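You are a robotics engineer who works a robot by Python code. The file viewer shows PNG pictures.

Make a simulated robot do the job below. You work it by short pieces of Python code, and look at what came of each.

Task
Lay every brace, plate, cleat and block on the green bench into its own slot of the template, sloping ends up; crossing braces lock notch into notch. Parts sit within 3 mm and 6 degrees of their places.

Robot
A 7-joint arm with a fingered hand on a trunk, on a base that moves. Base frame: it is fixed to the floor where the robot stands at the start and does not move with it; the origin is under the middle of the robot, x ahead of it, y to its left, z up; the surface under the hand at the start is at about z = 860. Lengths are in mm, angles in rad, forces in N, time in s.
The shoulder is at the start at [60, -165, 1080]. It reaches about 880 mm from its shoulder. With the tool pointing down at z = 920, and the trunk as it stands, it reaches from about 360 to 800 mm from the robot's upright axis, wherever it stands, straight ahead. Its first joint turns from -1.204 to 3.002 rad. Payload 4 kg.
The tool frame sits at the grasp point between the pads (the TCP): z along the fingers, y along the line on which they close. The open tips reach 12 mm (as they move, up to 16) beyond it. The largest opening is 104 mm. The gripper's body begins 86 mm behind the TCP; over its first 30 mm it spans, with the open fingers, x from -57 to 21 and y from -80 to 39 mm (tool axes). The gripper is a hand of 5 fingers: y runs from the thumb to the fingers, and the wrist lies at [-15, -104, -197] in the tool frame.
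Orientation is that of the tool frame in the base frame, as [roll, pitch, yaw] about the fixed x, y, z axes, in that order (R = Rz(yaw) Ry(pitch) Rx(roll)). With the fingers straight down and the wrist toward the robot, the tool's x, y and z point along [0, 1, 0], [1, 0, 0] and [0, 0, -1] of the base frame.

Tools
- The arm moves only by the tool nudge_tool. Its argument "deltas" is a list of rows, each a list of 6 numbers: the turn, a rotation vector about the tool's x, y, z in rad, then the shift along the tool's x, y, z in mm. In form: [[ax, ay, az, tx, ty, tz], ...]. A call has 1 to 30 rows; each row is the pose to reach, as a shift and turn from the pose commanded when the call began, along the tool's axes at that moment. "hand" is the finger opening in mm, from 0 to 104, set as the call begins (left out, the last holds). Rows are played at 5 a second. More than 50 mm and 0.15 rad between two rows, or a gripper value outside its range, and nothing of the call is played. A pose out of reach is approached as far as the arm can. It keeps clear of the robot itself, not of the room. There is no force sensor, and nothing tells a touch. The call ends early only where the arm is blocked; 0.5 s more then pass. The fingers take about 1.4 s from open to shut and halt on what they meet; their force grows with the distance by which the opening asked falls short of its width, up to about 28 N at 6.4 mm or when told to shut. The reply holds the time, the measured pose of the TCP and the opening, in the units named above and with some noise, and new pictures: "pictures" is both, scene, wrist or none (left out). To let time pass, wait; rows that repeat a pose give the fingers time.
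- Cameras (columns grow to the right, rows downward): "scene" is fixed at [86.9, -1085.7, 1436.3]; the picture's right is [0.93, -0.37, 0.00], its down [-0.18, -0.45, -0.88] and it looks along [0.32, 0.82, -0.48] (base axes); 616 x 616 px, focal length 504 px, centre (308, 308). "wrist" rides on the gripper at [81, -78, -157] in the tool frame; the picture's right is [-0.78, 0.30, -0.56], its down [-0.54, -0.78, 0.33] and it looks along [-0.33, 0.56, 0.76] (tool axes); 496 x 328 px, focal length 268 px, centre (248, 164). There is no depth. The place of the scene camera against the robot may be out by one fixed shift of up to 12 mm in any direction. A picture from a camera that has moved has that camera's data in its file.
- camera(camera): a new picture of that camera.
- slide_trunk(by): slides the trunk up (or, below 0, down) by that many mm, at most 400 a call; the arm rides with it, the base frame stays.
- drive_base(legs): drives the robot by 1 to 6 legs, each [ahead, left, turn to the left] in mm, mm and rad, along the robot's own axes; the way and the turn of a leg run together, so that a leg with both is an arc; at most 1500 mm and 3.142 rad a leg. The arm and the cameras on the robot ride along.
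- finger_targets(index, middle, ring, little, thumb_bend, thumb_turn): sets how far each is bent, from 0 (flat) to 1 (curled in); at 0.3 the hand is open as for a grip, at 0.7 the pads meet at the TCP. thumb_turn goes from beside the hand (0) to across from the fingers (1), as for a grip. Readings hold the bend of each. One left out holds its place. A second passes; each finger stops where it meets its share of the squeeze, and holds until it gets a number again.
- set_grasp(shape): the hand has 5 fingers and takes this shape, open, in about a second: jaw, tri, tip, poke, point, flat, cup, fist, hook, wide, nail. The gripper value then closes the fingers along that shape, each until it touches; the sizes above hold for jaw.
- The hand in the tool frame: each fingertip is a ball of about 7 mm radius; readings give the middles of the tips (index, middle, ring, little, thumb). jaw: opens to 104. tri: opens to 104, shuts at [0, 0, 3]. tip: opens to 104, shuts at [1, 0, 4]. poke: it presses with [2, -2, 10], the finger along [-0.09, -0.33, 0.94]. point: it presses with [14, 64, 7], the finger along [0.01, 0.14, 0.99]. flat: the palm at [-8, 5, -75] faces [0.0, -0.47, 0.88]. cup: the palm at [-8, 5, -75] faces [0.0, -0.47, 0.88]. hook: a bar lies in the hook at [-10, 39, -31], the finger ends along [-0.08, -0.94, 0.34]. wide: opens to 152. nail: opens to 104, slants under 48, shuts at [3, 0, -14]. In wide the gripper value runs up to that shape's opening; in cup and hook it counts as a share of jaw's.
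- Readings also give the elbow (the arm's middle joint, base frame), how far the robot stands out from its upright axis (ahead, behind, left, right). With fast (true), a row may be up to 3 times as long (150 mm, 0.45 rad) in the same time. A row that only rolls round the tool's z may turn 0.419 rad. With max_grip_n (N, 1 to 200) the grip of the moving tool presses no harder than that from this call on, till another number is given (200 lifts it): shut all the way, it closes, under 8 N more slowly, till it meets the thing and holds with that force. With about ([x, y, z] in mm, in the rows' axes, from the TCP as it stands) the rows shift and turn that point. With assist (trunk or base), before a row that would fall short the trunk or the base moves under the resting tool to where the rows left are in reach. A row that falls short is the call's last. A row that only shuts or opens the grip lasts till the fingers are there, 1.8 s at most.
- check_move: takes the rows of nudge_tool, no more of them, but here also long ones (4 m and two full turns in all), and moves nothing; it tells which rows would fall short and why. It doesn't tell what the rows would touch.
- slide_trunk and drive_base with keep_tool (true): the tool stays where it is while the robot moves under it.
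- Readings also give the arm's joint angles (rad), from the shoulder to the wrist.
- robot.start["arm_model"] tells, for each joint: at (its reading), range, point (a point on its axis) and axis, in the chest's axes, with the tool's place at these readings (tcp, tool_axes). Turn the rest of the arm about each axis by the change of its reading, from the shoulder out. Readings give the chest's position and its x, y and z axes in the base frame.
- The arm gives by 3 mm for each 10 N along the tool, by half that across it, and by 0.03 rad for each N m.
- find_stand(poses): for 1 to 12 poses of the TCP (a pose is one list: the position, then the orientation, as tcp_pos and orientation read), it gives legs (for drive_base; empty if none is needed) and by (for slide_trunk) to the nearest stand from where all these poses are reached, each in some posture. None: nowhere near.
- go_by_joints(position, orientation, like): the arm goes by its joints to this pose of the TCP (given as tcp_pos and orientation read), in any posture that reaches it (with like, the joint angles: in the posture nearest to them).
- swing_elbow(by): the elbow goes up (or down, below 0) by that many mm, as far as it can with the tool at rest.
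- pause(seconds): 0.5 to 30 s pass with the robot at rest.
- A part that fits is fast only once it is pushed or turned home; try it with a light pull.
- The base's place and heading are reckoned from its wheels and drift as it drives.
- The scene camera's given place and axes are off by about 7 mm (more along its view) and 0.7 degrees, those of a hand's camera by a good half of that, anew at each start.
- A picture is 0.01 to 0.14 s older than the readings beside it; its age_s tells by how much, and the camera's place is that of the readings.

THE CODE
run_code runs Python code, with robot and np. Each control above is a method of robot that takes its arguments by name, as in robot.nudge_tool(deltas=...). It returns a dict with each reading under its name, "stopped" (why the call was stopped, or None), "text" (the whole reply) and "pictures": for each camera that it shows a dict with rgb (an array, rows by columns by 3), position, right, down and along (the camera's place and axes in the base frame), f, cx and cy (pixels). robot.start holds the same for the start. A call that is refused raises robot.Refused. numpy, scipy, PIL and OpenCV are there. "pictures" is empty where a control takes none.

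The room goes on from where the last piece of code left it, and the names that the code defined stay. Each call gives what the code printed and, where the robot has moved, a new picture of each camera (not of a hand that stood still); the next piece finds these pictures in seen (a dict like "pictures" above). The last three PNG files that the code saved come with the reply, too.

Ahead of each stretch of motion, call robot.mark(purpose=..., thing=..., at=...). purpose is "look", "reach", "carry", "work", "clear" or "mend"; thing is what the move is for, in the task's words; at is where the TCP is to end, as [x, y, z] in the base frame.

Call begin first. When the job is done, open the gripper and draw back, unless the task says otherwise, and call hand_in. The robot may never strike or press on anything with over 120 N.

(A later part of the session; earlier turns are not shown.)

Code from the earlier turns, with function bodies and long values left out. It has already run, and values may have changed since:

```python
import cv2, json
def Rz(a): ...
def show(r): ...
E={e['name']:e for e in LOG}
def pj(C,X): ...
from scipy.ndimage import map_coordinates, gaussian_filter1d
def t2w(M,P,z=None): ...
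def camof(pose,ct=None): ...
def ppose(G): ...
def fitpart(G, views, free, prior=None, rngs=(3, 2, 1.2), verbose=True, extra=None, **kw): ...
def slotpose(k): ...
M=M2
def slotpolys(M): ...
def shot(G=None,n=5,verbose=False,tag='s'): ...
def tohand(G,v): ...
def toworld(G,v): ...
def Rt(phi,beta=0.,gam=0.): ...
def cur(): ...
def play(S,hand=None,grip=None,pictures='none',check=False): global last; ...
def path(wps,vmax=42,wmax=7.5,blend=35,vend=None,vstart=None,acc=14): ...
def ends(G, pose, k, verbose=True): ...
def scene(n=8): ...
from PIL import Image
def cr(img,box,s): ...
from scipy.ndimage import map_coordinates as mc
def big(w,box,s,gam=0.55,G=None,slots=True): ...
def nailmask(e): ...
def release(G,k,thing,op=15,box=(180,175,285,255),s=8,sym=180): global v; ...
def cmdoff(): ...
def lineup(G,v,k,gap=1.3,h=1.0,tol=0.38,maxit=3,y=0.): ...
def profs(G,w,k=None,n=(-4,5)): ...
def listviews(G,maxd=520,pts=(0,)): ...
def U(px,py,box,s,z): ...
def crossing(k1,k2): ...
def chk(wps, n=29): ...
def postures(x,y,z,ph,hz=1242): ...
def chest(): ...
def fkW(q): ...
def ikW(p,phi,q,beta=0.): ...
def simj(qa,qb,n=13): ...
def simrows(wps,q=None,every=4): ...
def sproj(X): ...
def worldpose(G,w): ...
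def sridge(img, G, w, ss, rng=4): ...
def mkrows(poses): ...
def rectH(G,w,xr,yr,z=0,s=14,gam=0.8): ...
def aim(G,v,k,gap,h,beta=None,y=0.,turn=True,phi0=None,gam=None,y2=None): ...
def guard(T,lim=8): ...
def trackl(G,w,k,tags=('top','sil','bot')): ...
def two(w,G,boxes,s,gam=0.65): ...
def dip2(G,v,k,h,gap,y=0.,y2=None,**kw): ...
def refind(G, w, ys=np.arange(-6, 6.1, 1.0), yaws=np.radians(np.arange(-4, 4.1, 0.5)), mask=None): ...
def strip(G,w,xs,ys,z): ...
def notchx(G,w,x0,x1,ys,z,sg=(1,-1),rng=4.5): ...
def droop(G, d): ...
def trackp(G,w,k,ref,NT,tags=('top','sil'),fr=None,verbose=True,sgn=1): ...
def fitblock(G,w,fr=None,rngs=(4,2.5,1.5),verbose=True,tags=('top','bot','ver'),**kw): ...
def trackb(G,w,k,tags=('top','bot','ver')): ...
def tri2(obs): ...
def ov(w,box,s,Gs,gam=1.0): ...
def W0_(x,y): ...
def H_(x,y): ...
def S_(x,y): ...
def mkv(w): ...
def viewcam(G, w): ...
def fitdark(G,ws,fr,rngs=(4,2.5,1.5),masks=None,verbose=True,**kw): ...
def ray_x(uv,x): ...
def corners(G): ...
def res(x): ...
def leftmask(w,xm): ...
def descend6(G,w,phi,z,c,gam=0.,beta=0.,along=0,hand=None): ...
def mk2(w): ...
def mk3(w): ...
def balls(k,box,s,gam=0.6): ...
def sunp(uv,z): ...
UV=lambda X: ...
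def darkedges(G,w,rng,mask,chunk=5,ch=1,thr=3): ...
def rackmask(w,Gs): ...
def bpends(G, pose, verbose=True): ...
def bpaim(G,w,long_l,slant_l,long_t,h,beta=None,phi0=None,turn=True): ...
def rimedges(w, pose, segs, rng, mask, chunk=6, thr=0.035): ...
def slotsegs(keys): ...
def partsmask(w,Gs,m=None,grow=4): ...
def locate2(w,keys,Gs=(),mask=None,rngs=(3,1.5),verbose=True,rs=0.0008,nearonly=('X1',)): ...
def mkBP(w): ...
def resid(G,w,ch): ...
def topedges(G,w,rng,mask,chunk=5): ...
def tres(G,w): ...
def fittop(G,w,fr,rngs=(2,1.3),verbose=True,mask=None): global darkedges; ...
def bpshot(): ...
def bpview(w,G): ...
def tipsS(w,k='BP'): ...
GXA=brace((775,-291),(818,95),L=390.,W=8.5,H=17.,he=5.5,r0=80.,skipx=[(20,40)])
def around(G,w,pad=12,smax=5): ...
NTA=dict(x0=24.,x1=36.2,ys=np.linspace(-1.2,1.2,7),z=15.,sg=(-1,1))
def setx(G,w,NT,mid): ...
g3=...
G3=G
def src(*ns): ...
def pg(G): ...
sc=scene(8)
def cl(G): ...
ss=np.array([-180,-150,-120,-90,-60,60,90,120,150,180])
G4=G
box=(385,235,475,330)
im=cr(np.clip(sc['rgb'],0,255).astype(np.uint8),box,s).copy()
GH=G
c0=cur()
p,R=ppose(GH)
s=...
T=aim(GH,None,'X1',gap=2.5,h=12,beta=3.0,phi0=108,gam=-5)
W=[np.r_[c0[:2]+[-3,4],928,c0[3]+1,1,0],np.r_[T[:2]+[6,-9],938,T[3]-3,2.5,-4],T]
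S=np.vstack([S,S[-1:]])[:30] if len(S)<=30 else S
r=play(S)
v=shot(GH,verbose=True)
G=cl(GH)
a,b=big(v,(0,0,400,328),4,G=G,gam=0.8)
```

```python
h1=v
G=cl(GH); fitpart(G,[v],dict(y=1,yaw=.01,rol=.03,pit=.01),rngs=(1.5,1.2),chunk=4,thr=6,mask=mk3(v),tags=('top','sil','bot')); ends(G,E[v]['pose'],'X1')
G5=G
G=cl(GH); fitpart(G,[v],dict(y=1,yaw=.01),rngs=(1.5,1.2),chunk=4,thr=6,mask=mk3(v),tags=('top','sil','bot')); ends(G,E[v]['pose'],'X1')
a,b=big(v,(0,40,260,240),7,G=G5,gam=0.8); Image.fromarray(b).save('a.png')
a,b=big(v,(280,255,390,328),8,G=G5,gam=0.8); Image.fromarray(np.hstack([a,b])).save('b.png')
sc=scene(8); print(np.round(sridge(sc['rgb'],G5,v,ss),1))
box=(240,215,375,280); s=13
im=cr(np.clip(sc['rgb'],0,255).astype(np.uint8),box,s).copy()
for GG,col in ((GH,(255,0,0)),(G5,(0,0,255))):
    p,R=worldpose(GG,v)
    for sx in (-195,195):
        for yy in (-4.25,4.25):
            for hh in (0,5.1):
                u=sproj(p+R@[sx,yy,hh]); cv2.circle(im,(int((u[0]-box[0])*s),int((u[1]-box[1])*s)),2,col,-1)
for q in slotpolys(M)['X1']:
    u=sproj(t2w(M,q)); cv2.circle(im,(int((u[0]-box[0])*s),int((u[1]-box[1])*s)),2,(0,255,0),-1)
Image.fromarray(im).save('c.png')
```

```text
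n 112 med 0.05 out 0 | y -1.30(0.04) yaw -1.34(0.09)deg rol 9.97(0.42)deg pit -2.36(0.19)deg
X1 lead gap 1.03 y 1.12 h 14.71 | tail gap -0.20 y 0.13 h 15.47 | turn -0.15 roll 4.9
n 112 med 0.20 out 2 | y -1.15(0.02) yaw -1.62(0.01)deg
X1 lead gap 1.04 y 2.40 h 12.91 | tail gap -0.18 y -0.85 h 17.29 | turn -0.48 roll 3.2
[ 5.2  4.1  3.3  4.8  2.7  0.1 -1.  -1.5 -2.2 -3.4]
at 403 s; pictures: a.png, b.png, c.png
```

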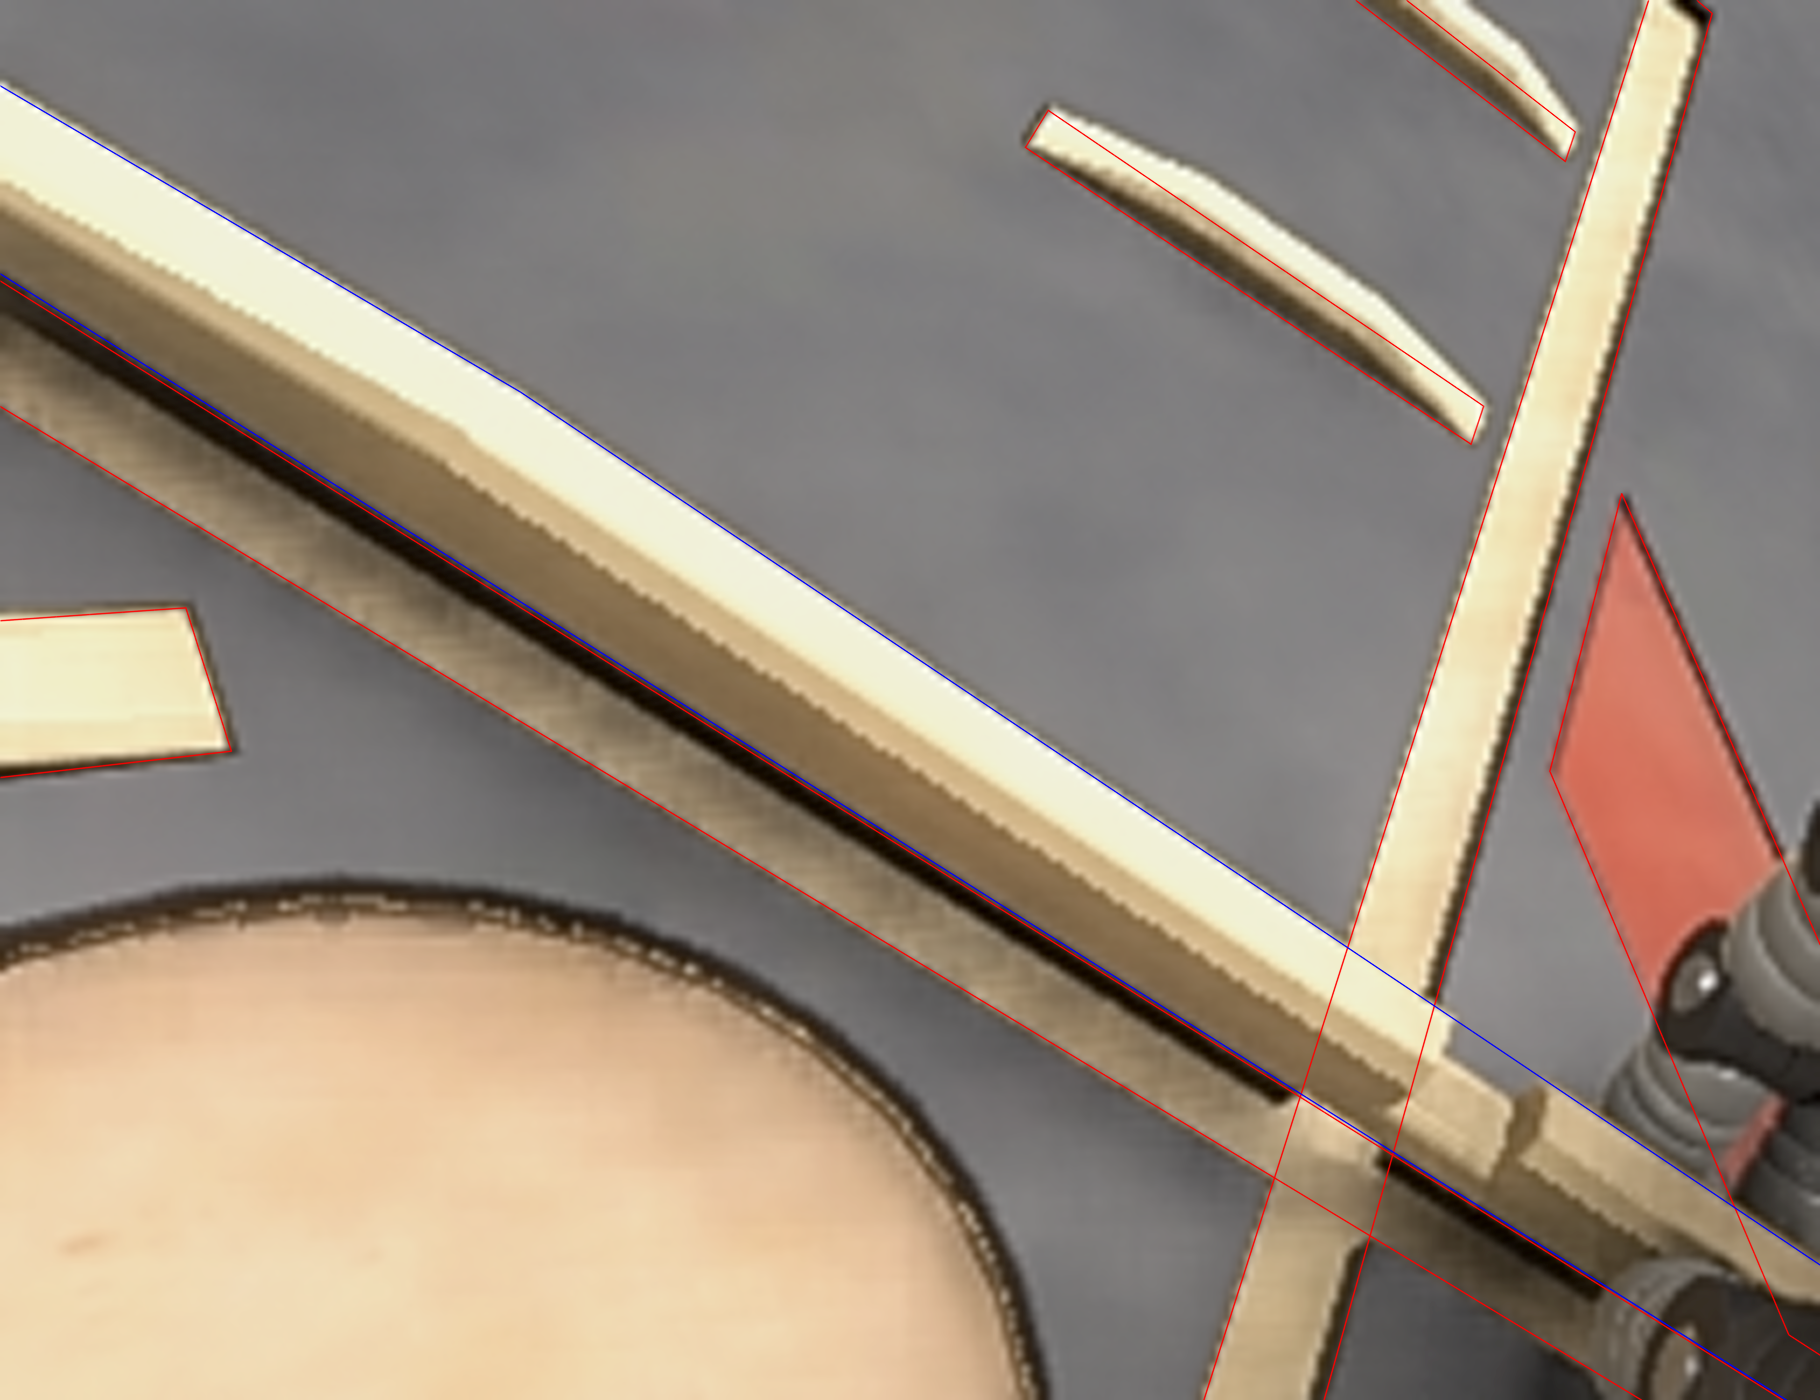

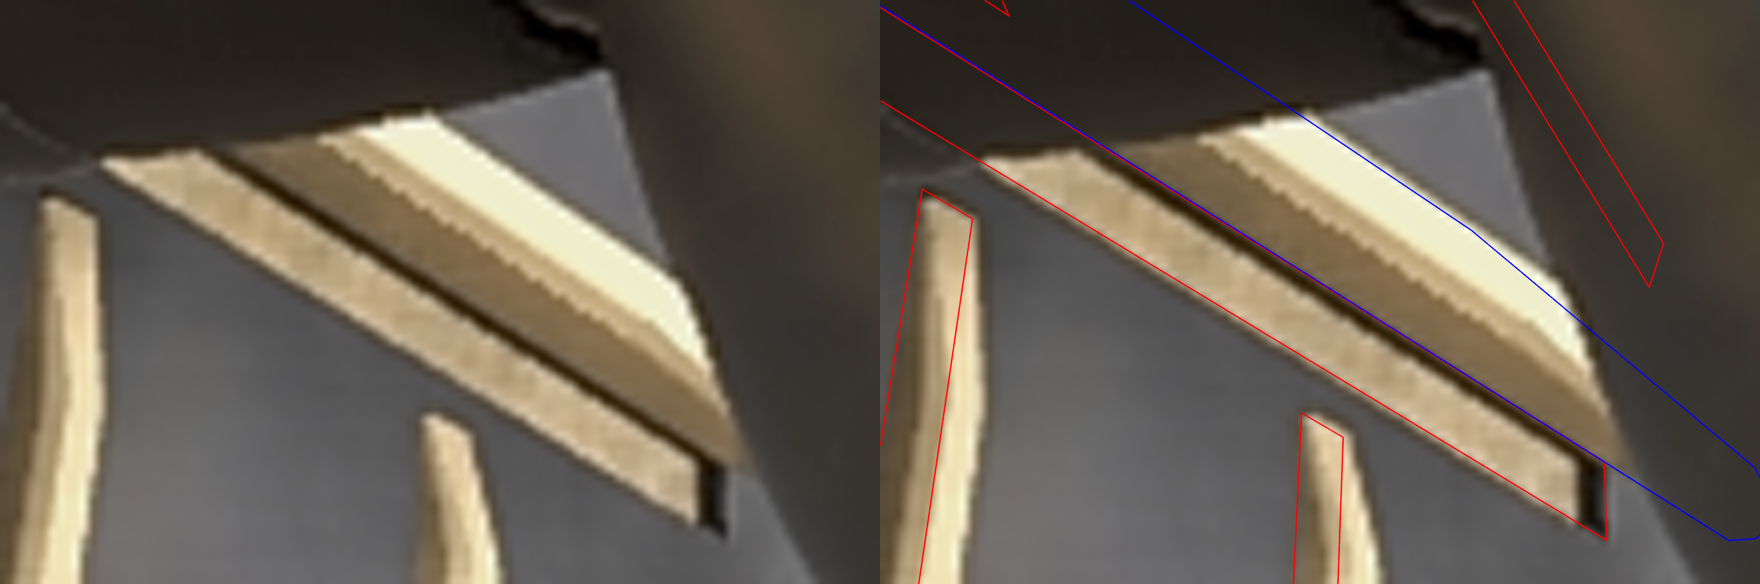

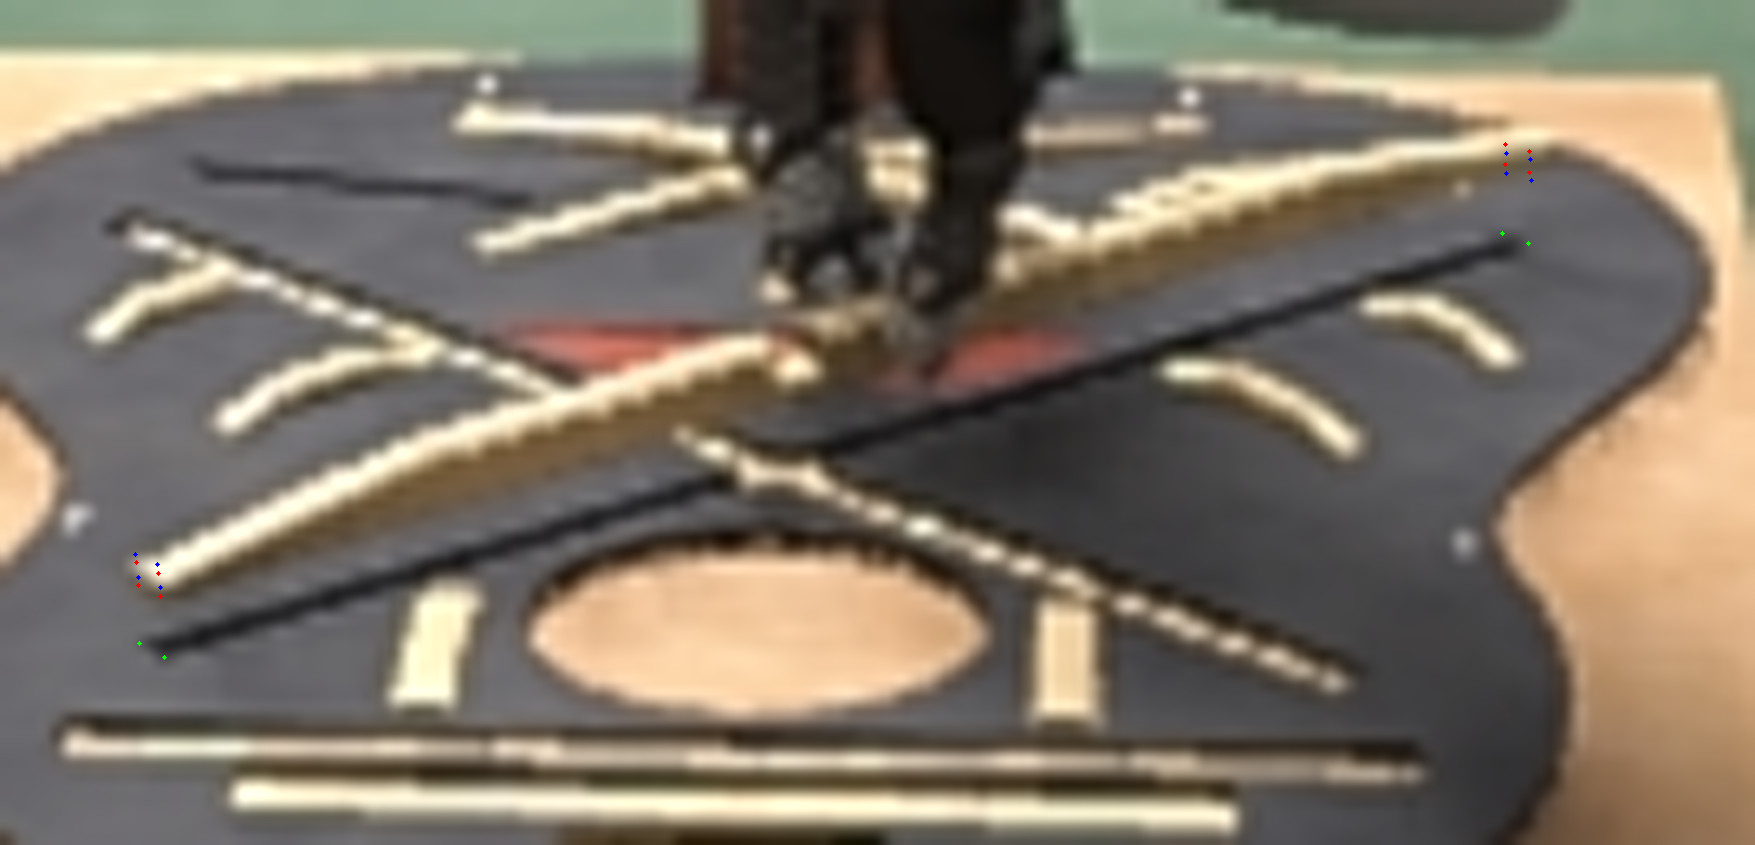

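```python
sc=scene(16); I=sc['rgb']
def sline(I,P0,d,ss,sign,rng=3,ch=0,hw=6,frac=.5):
    out=[]
    for s in ss:
        P=sproj([P0(s+q) for q in np.linspace(-hw,hw,13)]); o=np.arange(-rng,rng+.01,.125)
        pr=sign*np.mean([mc(I[...,ch].astype(float),[P[i,1]+o-0.5,P[i,0]+0*o-0.5],order=3) for i in range(13)],0)
        base=max(pr[:4].mean(),pr[-4:].mean()); wgt=np.clip(pr-(pr.max()*frac+base*(1-frac)),0,None); mm=sproj(P0(s)+[0,0,1])[1]-sproj(P0(s))[1]
        out.append((wgt@o)/max(wgt.sum(),1e-9)/mm)
    return np.array(out)
c,ang=slotpose('X1'); a=-Rz(np.radians(ang))[:,0]; b=np.array([a[1],-a[0],0]); print(a,b)
s2=np.arange(-180,181,20.)
dl=sline(I,lambda s:c+a*s+b*0.+[0,0,-0.0],a,s2,-1,rng=2.5)
print('slot',np.round(dl,1))
for pit in (-2.4,-1.8,-1.2,-0.6):
    G=cl(G5); G['pit']=np.radians(pit); G['yaw']+=np.radians(-0.45*(pit+2.36))
    fitpart(G,[h1],dict(y=1,yaw=.01,rol=.03),rngs=(1.5,1.2),chunk=4,thr=6,mask=mk3(h1),tags=('top','sil','bot'),verbose=False)
    p,R=worldpose(G,h1); top=lambda s:p+R@[s,0,min(G['H'],G['he']+(G['H']-G['he'])*(G['L']/2-abs(s))/G['r0'])]
    tl=sline(I,top,a,s2,1,rng=3.5,ch=2); print(pit,np.round(tl,1)); ends(G,E[h1]['pose'],'X1')
box=(240,215,375,280); s=13
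Image.fromarray(cr(np.clip(I,0,255).astype(np.uint8),(320,215,375,255),24)).save('c.png')
```

```text
[-0.95634911 -0.29222659 -0.        ] [-0.29222659  0.95634911  0.        ]
slot [-1.6 -1.4 -1.2 -1.7 -1.7 -1.4 -1.9 -2.  -1.5 -1.1  0.5 -7.7 -0.7 -0.7 -0.8 -0.5 -0.4 -0.4 -0.3]
-2.4 [ 4.3  5.   4.   3.7  5.5  5.5  3.3 10.9 -8.7 -0.2 -9.3 -0.2 -0.3 -0.9 -0.8 -1.2 -2.  -2.4 -3.3]
X1 lead gap 1.03 y 1.05 h 14.84 | tail gap -0.20 y 0.18 h 15.34 | turn -0.13 roll 4.8
-1.8 [ 2.9  3.7  2.9  2.8  4.6  4.7  2.8 10.9 -8.9 -0.3 -9.1  0.1  0.1 -0.3 -0.2 -0.5 -1.1 -1.4 -2.1]
X1 lead gap 1.04 y 2.10 h 12.88 | tail gap -0.19 y -0.96 h 17.29 | turn -0.45 roll 5.9
-1.2 [ 1.5  2.4  1.8  1.9  3.7  4.1  2.3 10.9 -9.1 -0.3 -9.   0.4  0.4  0.2  0.5  0.3 -0.2 -0.4 -0.9]
X1 lead gap 1.09 y 3.17 h 10.93 | tail gap -0.14 y -2.15 h 19.23 | turn -0.78 roll 6.7
-0.6 [ 0.3  1.2  0.7  1.   3.   3.5  1.9 10.8 -9.3 -0.2 -8.8  0.6  0.8  0.7  1.2  1.1  0.6  0.6  0.3]
X1 lead gap 1.16 y 4.28 h 8.98 | tail gap -0.07 y -3.50 h 21.16 | turn -1.14 roll 7.7
at 403 s; pictures: c.png
```

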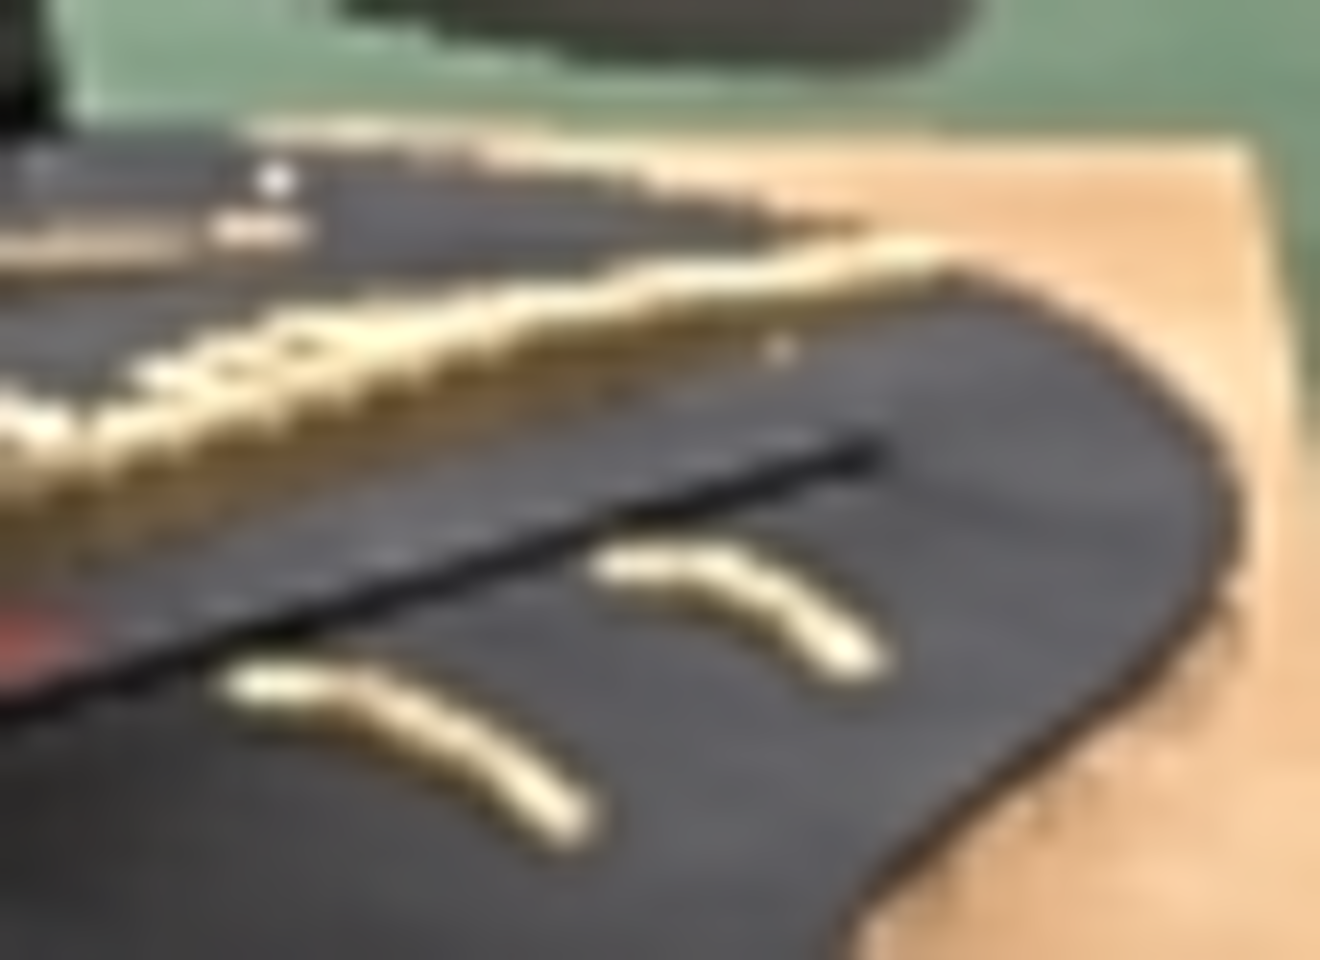

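```python
print(list(E.keys())[-8:])
for n in ('G1','G2','G3'):
    if n in globals(): G=globals()[n]; print(n,pg(G),np.degrees([G['yaw'],G.get('pit',0),G.get('rol',0)]))
for w in list(E.keys())[-5:]:
    print(w,np.round(E[w]['pose'][0],1),E[w].get('r',{}).get('opening') if isinstance(E[w].get('r'),dict) else list(E[w].keys()))
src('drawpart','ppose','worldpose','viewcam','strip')
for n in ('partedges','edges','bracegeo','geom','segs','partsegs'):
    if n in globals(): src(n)
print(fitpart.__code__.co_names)
```

```text
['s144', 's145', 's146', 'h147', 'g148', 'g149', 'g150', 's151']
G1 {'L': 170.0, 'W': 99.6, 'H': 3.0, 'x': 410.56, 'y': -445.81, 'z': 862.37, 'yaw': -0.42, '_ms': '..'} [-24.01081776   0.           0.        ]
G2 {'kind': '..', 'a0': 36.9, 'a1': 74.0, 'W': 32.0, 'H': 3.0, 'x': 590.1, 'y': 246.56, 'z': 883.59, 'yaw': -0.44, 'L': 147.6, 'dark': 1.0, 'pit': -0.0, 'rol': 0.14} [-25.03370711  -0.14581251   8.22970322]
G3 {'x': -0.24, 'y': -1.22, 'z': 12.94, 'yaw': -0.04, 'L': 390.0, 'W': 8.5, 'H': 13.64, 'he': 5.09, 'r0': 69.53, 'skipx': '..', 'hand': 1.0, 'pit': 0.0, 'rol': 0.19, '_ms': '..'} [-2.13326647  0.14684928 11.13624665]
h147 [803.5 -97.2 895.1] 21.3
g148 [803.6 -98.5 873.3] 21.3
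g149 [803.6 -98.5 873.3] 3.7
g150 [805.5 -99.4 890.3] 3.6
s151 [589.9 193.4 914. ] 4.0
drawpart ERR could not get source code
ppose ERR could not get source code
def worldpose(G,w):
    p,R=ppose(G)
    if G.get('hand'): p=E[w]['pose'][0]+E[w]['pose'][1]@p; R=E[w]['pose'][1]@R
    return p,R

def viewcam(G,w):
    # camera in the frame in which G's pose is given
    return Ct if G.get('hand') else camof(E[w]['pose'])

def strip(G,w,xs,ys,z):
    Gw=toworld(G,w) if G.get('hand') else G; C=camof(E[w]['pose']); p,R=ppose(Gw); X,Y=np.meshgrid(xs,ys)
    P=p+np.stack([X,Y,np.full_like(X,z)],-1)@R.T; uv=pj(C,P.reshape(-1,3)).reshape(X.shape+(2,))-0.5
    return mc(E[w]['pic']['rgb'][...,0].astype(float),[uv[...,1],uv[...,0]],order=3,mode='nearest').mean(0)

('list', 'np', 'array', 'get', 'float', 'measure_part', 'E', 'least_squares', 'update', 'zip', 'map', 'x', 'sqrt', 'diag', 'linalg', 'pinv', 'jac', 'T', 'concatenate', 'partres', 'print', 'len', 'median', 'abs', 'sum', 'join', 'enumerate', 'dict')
at 403 s; pictures: none, as the robot has not moved
```

```python
ims=[]
for w in ('h147','g148','g149','g150','s151'):
    im=cr(E[w]['pic']['rgb'],(315,262,380,322),6); im=(255*(im/255.)**0.7).astype(np.uint8); ims.append(im)
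Image.fromarray(np.hstack(ims)).save('a.png')
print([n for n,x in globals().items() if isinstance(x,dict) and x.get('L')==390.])
for n,x in list(globals().items()):
    if isinstance(x,dict) and x.get('L')==390.: print(n,x.get('hand'),np.round([x['x'],x['y'],x['z']],2),np.round(np.degrees([x['yaw'],x.get('pit',0),x.get('rol',0)]),2))
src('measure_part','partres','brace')
```

```text
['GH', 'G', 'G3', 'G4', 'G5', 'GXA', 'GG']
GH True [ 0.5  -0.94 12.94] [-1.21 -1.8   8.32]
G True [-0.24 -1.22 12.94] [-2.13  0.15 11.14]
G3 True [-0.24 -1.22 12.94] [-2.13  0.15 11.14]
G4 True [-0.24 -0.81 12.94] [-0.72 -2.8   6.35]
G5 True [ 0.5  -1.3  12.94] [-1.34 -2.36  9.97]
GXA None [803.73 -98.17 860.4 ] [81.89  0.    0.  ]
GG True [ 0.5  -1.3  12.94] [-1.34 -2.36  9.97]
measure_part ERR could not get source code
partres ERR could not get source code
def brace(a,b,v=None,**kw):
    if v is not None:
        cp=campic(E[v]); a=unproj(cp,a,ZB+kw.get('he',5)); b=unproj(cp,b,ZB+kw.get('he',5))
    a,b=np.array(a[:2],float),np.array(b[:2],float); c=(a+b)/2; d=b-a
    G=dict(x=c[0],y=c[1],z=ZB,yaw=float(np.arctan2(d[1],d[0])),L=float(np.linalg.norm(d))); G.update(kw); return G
at 403 s; pictures: a.png
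```

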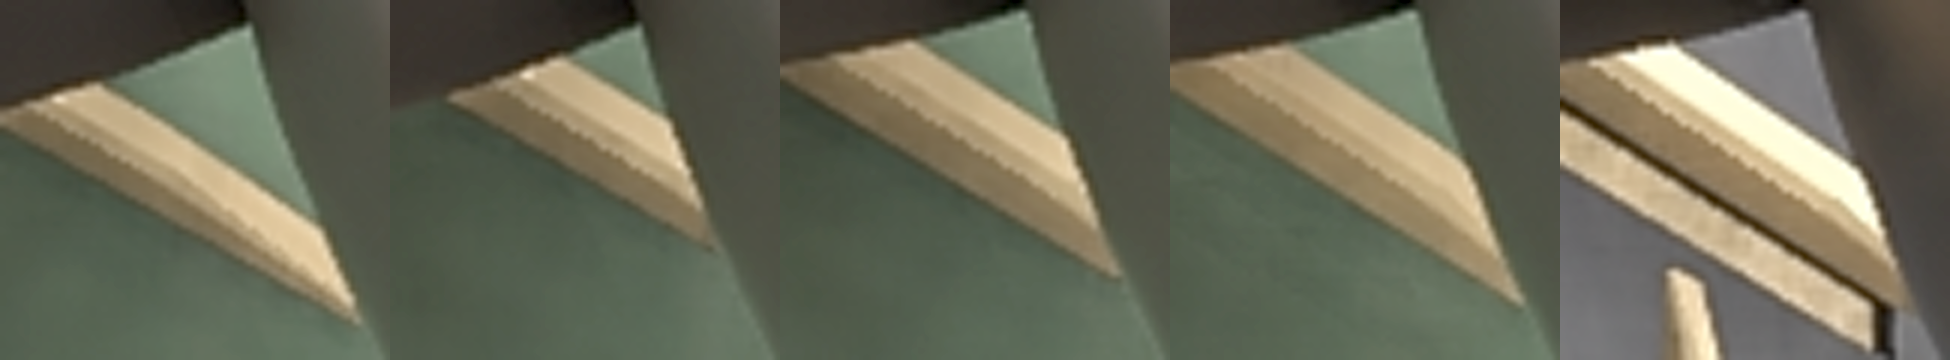

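```python
def side(G,w,xs,zs,y=None):
    Gw=toworld(G,w) if G.get('hand') else G; C=camof(E[w]['pose']); p,R=ppose(Gw); sg=np.sign(R[:,0]@E[w]['pose'][1][:,0]); ns=-np.sign(R[:,1]@E[w]['pose'][1][:,1])
    X,Z=np.meshgrid(xs,zs); P=p+np.stack([sg*X,np.full_like(X,ns*G['W']/2 if y is None else ns*y),Z],-1)@R.T; uv=pj(C,P.reshape(-1,3)).reshape(X.shape+(2,))-0.5
    return np.stack([mc(E[w]['pic']['rgb'][...,c].astype(float),[uv[...,1],uv[...,0]],order=3,mode='nearest') for c in range(3)],-1)
def fitat(G0,w,pit,rngs=(1.5,1.2),**kw):
    G=cl(G0); G['yaw']+=-0.45*(np.radians(pit)-G['pit']); G['pit']=np.radians(pit)
    fitpart(G,[w],dict(y=1,yaw=.01,rol=.05),rngs=rngs,chunk=4,thr=6,mask=mk3(w),tags=('top','sil','bot'),verbose=False,**kw); return G
Gc=cl(GXA); fitpart(Gc,['g149'],dict(x=2,y=.3,yaw=.02,rol=.1),rngs=(4,2.5,1.2),chunk=4,thr=6,mask=mk3('g149'),tags=('top','sil','bot')); setx(Gc,'g149',NTA,30.1)
Hc=tohand(Gc,'g149'); print(pg(Hc),np.degrees([Hc['yaw'],Hc['pit'],Hc['rol']]))
G=cl(Hc); fitpart(G,['g149'],dict(y=1,yaw=.02,rol=.1,pit=.05),rngs=(1.5,1.2),chunk=4,thr=6,mask=mk3('g149'),tags=('top','sil','bot'))
rows=[]
L=[(GXA,'h147'),(GXA,'g148'),(Gc,'g149'),(fitat(GH,'g150',-1.8),'g150'),(fitat(G5,h1,-2.4),h1),(fitat(G5,h1,-1.4),h1),(fitat(G5,h1,-0.4),h1)]
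for G,w in L:
    zs=np.arange(24,-3,-1/6.)
    A=np.hstack([side(G,w,np.arange(165,95,-1/8.),zs),side(G,w,np.arange(45,15,-1/8.),zs),side(G,w,np.arange(-85,-165,-1/8.),zs)])
    for j0,j1 in((0,560),(560,800),(800,1440)): A[:,j0:j1]*=235/np.percentile(A[:,j0:j1,0],97)
    A=np.clip(A,0,255).astype(np.uint8).copy()
    for x in (40*8,560+15*8,800+40*8): A[:12,x]=(255,0,0); A[-40:,x]=(255,0,0)
    rows.append(A)
Image.fromarray(np.vstack(rows)).save('a.png')
```

```text
n 108 med 0.03 out 0 | x 803.23(0.06) y -97.83(0.26) yaw 80.77(0.02)deg rol 6.74(0.28)deg
notch [24.18 36.02] width 11.84
{'x': -0.07, 'y': -0.47, 'z': 12.85, 'yaw': -0.02, 'L': 390.0, 'W': 8.5, 'H': 13.64, 'he': 5.09, 'r0': 69.53, 'skipx': '..', 'rol': 0.12, 'hand': 1.0, 'pit': 0.0} [-1.31020452  0.12998339  6.69511498]
n 108 med 0.03 out 0 | y -0.42(0.05) yaw -1.06(0.11)deg rol 6.11(0.39)deg pit -0.40(0.21)deg
at 403 s; pictures: a.png
```

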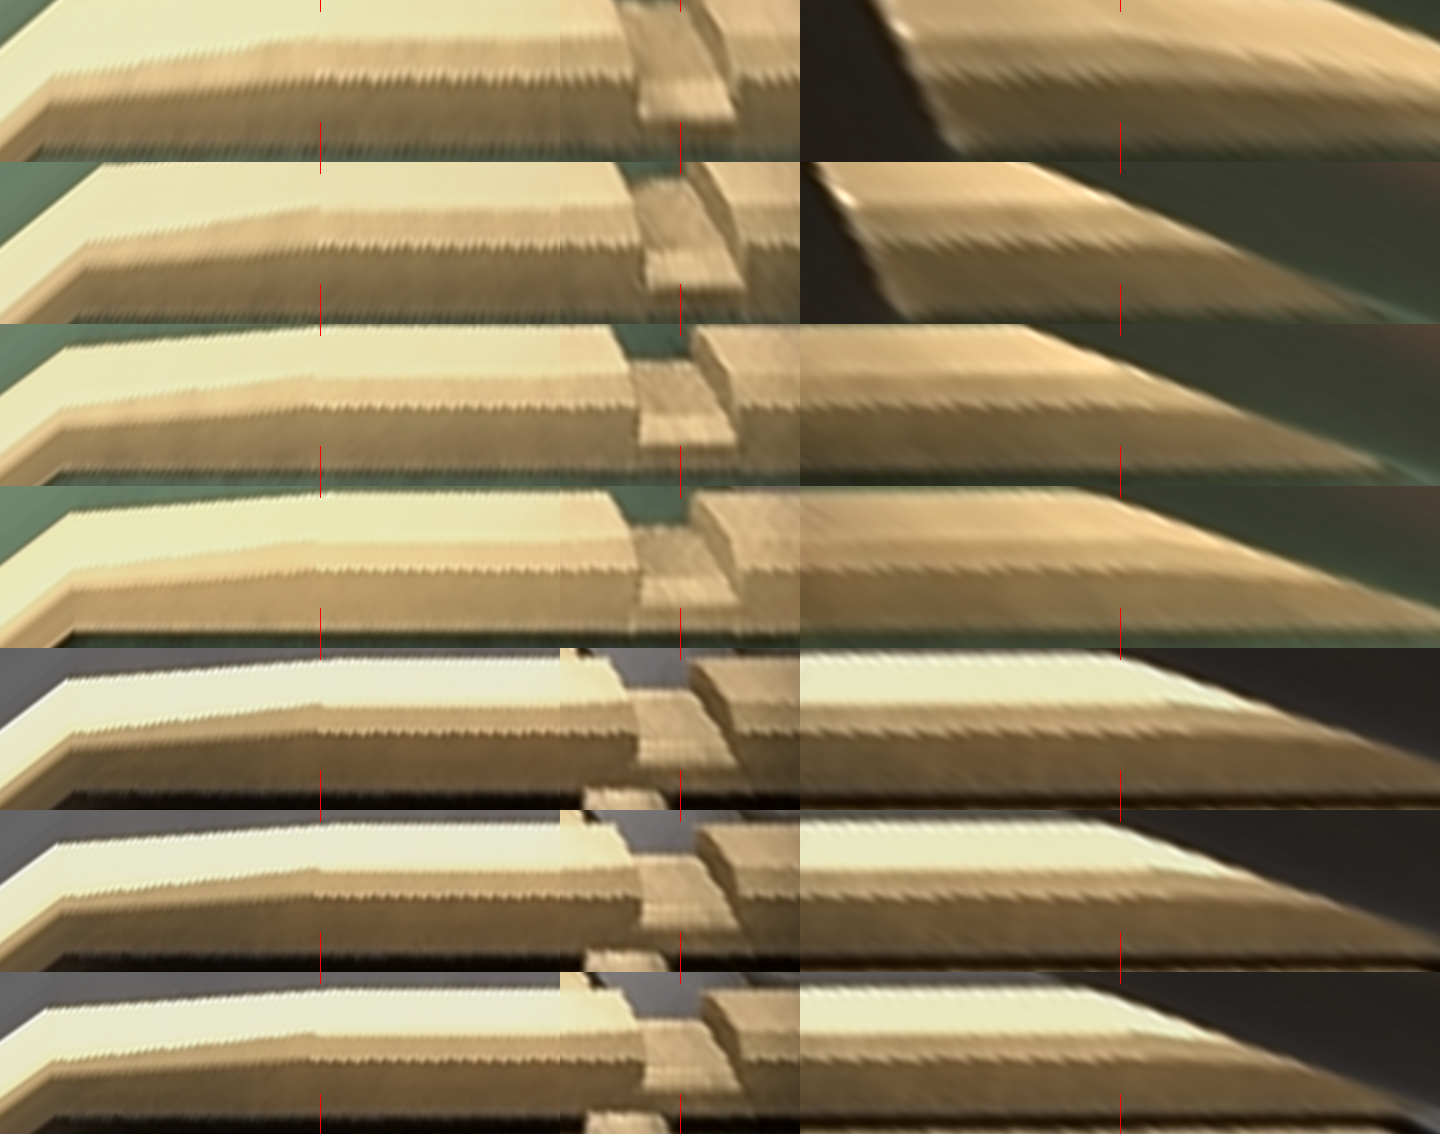

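```python
def fitbot(G0,w,pit=None,rngs=(1.5,1.2),fr=None):
    G=cl(G0)
    if pit is not None: G['yaw']+=-0.45*(np.radians(pit)-G['pit']); G['pit']=np.radians(pit)
    fitpart(G,[w],fr or dict(y=1,yaw=.02),rngs=rngs,chunk=4,thr=6,mask=mk3(w),tags=('bot',),verbose=True); return G
G=fitat(G5,h1,-0.5); G['rol']=np.radians(6.5); G['z']=12.9; G['y']+=0.15
G=fitbot(G,h1); setx(G,h1,NTA,30.1); G['x']=Hc['x']; GH=G; print(pg(GH)); ends(GH,E[h1]['pose'],'X1')
T=aim(GH,h1,'X1',gap=2.0,h=2.5,y=0,y2=0,turn=True); print(np.round(T-cur(),2))
v=dip2(GH,h1,'X1',h=2.5,gap=2.0,y=0,y2=0); h2=v
G=fitbot(GH,v); ends(G,E[v]['pose'],'X1')
a,b=big(v,(0,40,260,240),7,G=G,gam=0.8); Image.fromarray(b).save('a.png')
```

```text
n 55 med 0.07 out 8 | y -1.35(0.06) yaw -2.25(0.03)deg
notch [24.27 35.93] width 11.66
{'x': -0.07, 'y': -1.37, 'z': 12.9, 'yaw': -0.04, 'L': 390.0, 'W': 8.5, 'H': 13.64, 'he': 5.09, 'r0': 69.53, 'skipx': '..', 'hand': 1.0, 'pit': -0.01, 'rol': 0.11, '_ms': '..'}
X1 lead gap 1.74 y 4.71 h 8.74 | tail gap -0.62 y -3.60 h 21.56 | turn -1.22 roll 1.4
[ 0.45 -0.46 -6.24  1.22  0.    0.  ]
s152 n 77 37 med 0.05 out 1 vs readings [-0.9 -0.2  0.1] [-0.7  1.2  0. ] sd [0.16 0.49 0.23] | vs cmd [-0.17  0.13  0.31]
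 s151 t 403.3 off[-1.58  0.53 -0.63 -1.54  7.19 -1.11] [1.314, 0.693, -1.62, 1.625, 1.922, -0.826, -0.969]
 s152 t 404.5 off[-0.17  0.13  0.31 -1.69  4.03 -0.23] dcmd[ 0.45 -0.46 -6.24 21.32] dact[ 1.86 -0.87 -5.30 22.19] [1.3, 0.686, -1.611, 1.602, 1.934, -0.841, -1.014]
n 60 med 0.24 out 10 | y -1.91(0.04) yaw -2.26(0.02)deg
X1 lead gap 3.31 y -1.50 h 2.82 | tail gap -2.24 y -1.20 h 16.79 | turn 0.04 roll 1.4
at 405 s; pictures: scene, wrist, a.png
```

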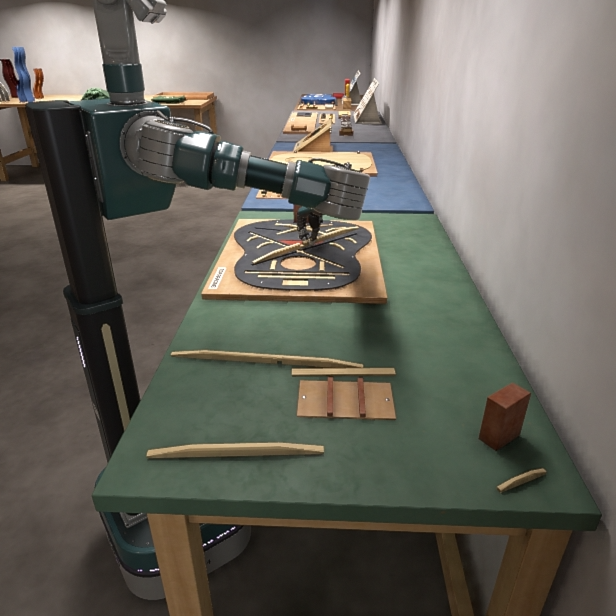

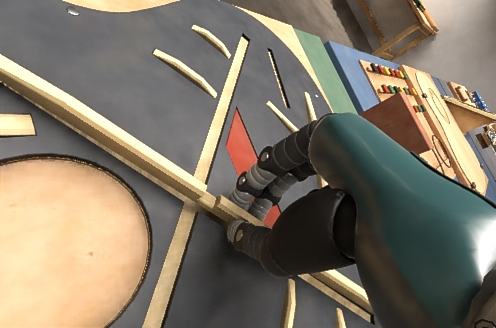

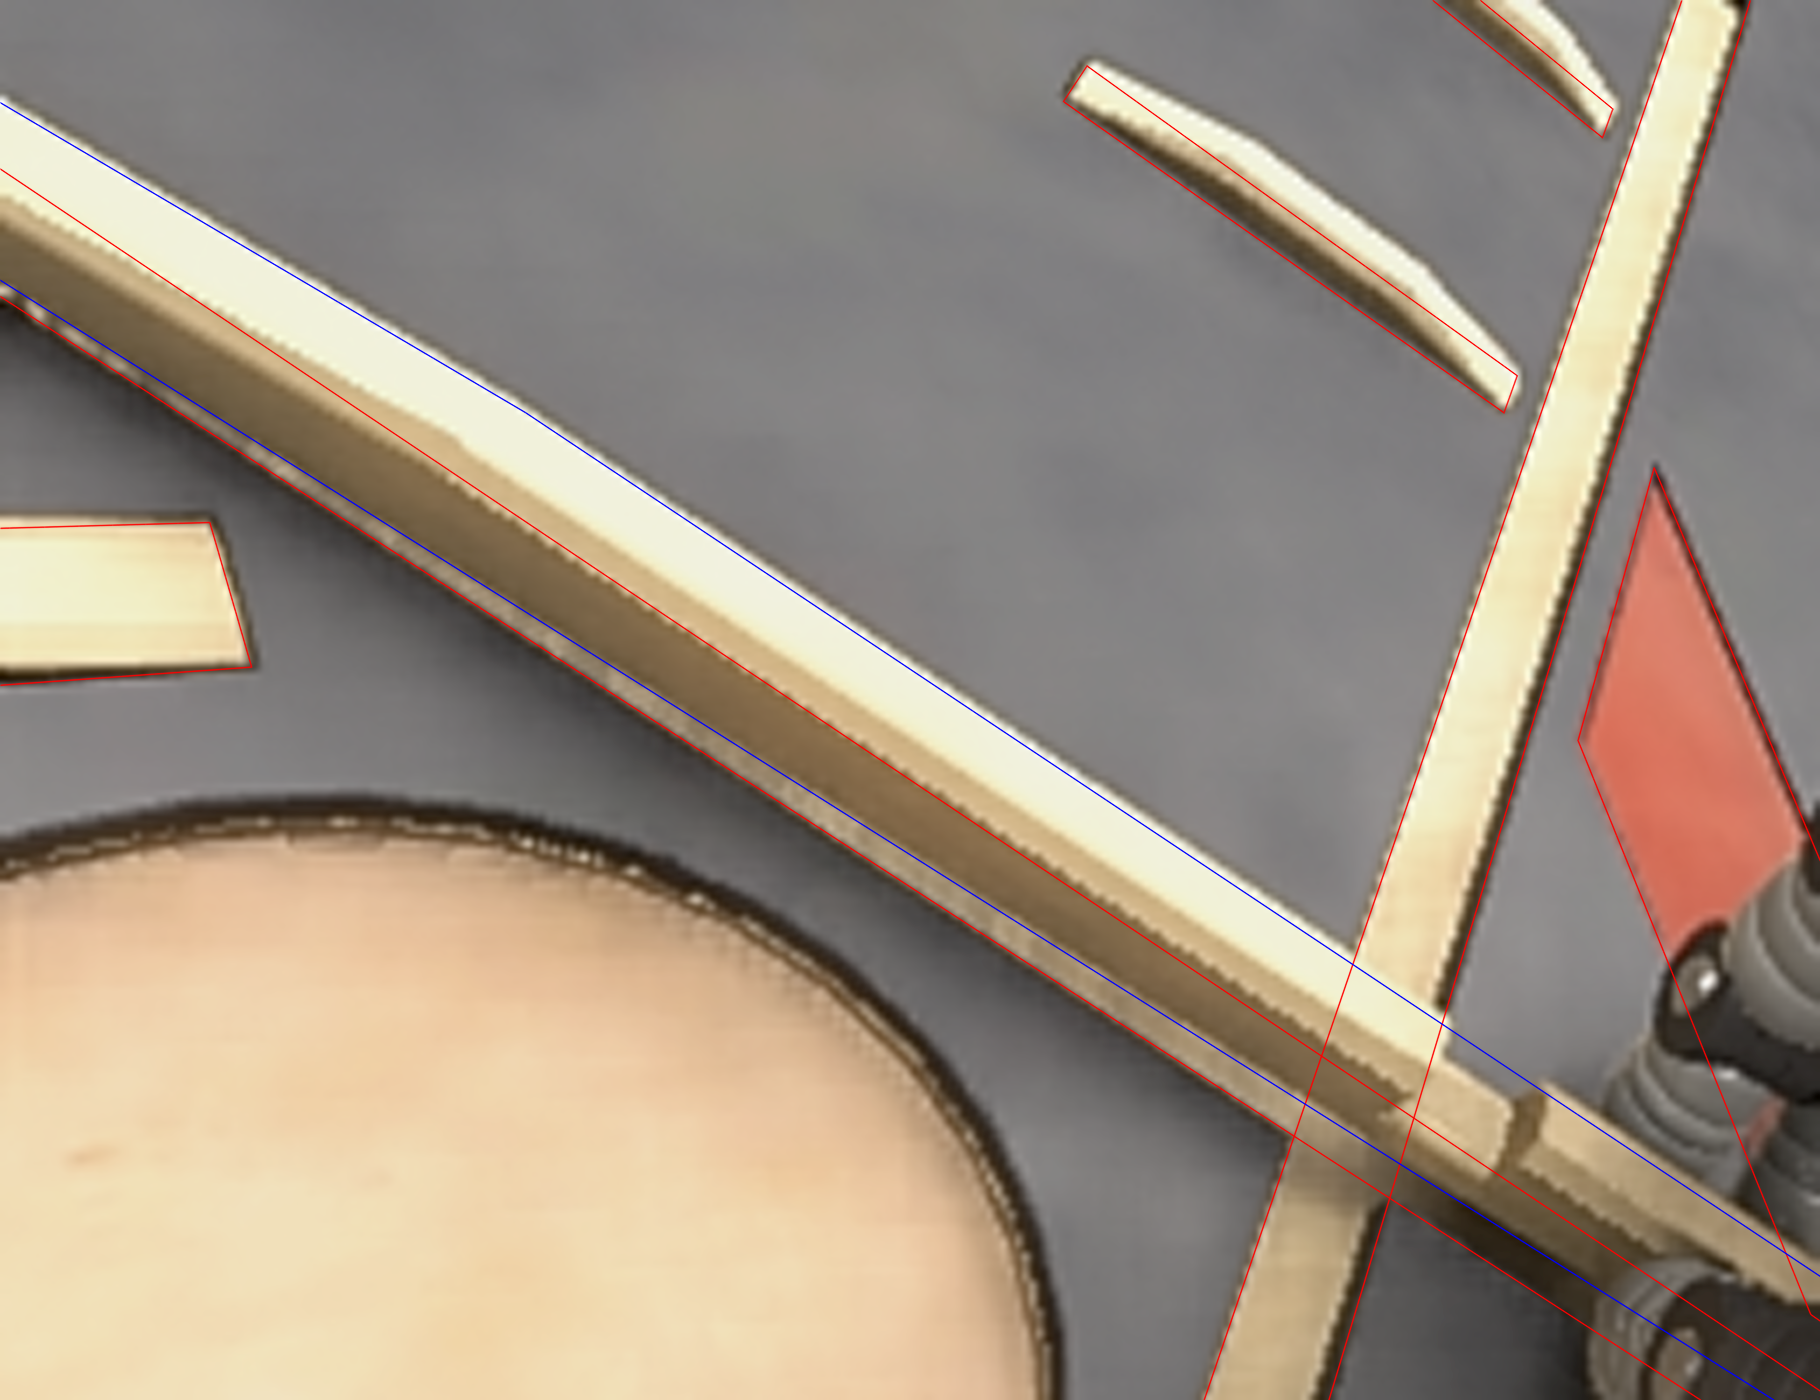

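```python
def edgeoff(G,w,xs,z0,sg,rng=2.0,hw=6):
    # height (in the plane of the near side) of an edge near z0
    out=[]
    for x in xs:
        zs=np.arange(z0-rng-1,z0+rng+1,0.05); pr=side(G,w,np.linspace(x-hw,x+hw,25),zs).mean(1)@[.3,.4,.3]; g=sg*gaussian_filter1d(pr,8,order=1,mode='nearest'); g[:20]=0; g[-20:]=0; i=g.argmax(); a=slice(max(i-25,0),i+26); wt=np.clip(g[a]-0.5*g[i],0,None); out.append(wt@zs[a]/wt.sum())
    return np.array(out)
xs=np.array([118,105,92,79,66,-98,-108])
for w in (h1,h2):
    print(w,'flat top',np.round(edgeoff(GH,w,xs,11.5,1),2),'chamfer',np.round(edgeoff(GH,w,xs,16,1),2),'far',np.round(edgeoff(GH,w,xs,26,-1,3),2),'bot',np.round(edgeoff(GH,w,xs,0,1 if w==h1 else -1,1.5),2))
for w in (h1,h2):
    ms=locate2(w,['X1','X2','FL3'],Gs=[GH],rngs=(1.5,1.2)); ends(GH,E[w]['pose'],'X1')
Image.fromarray(np.vstack([np.clip(np.hstack([side(GH,w,np.arange(165,15,-1/7.),np.arange(32,-14,-1/7.)),side(GH,w,np.arange(-85,-185,-1/7.),np.arange(32,-14,-1/7.))]),0,255).astype(np.uint8) for w in(h1,h2)])).save('a.png')
```

```text
s151 flat top [11.04 11.05 11.1  11.05 11.06 11.18 11.3 ] chamfer [15.88 15.9  15.9  15.92 15.96 16.19 16.15] far [24.76 24.8  24.79 24.72 24.75 25.   25.03] bot [-0.18 -0.12 -0.12 -0.19 -0.07  0.3   0.3 ]
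s152 flat top [ 9.82  9.92 10.01 10.12 10.23 11.85 12.13] chamfer [14.6  14.7  14.86 14.99 15.15 16.89 16.95] far [23.58 23.77 23.88 23.95 24.15 25.8  25.88] bot [-0.94 -0.81 -0.62 -0.51 -0.3  -0.7  -0.89]
s151 {('X1', True): (36, 0.0), ('X2', True): (41, 0.07), ('X2', False): (25, 0.24), ('FL3', True): (9, 0.22), ('FL3', False): (11, 0.09)} vs readings [-0.06  0.86 -0.88] [2.3 0.4 0.1] sd [0.06 0.21 0.34] moved [ 0.11  0.59 -1.03]
X1 lead gap 2.04 y 5.32 h 7.53 | tail gap -0.91 y -3.08 h 20.72 | turn -1.23 roll 1.2
s152 {('X1', True): (1, -0.0), ('X2', True): (41, 0.05), ('X2', False): (27, 0.19), ('FL3', True): (10, 0.26), ('FL3', False): (11, 0.09)} vs readings [-2.83  6.88 -3.21] [ 0.5  0.1 -0.4] sd [0.06 0.24 0.29] moved [-1.93  7.09 -3.35]
X1 lead gap 3.54 y 6.46 h -0.77 | tail gap -2.45 y 6.62 h 13.77 | turn 0.02 roll 1.4
at 405 s; pictures: a.png
```

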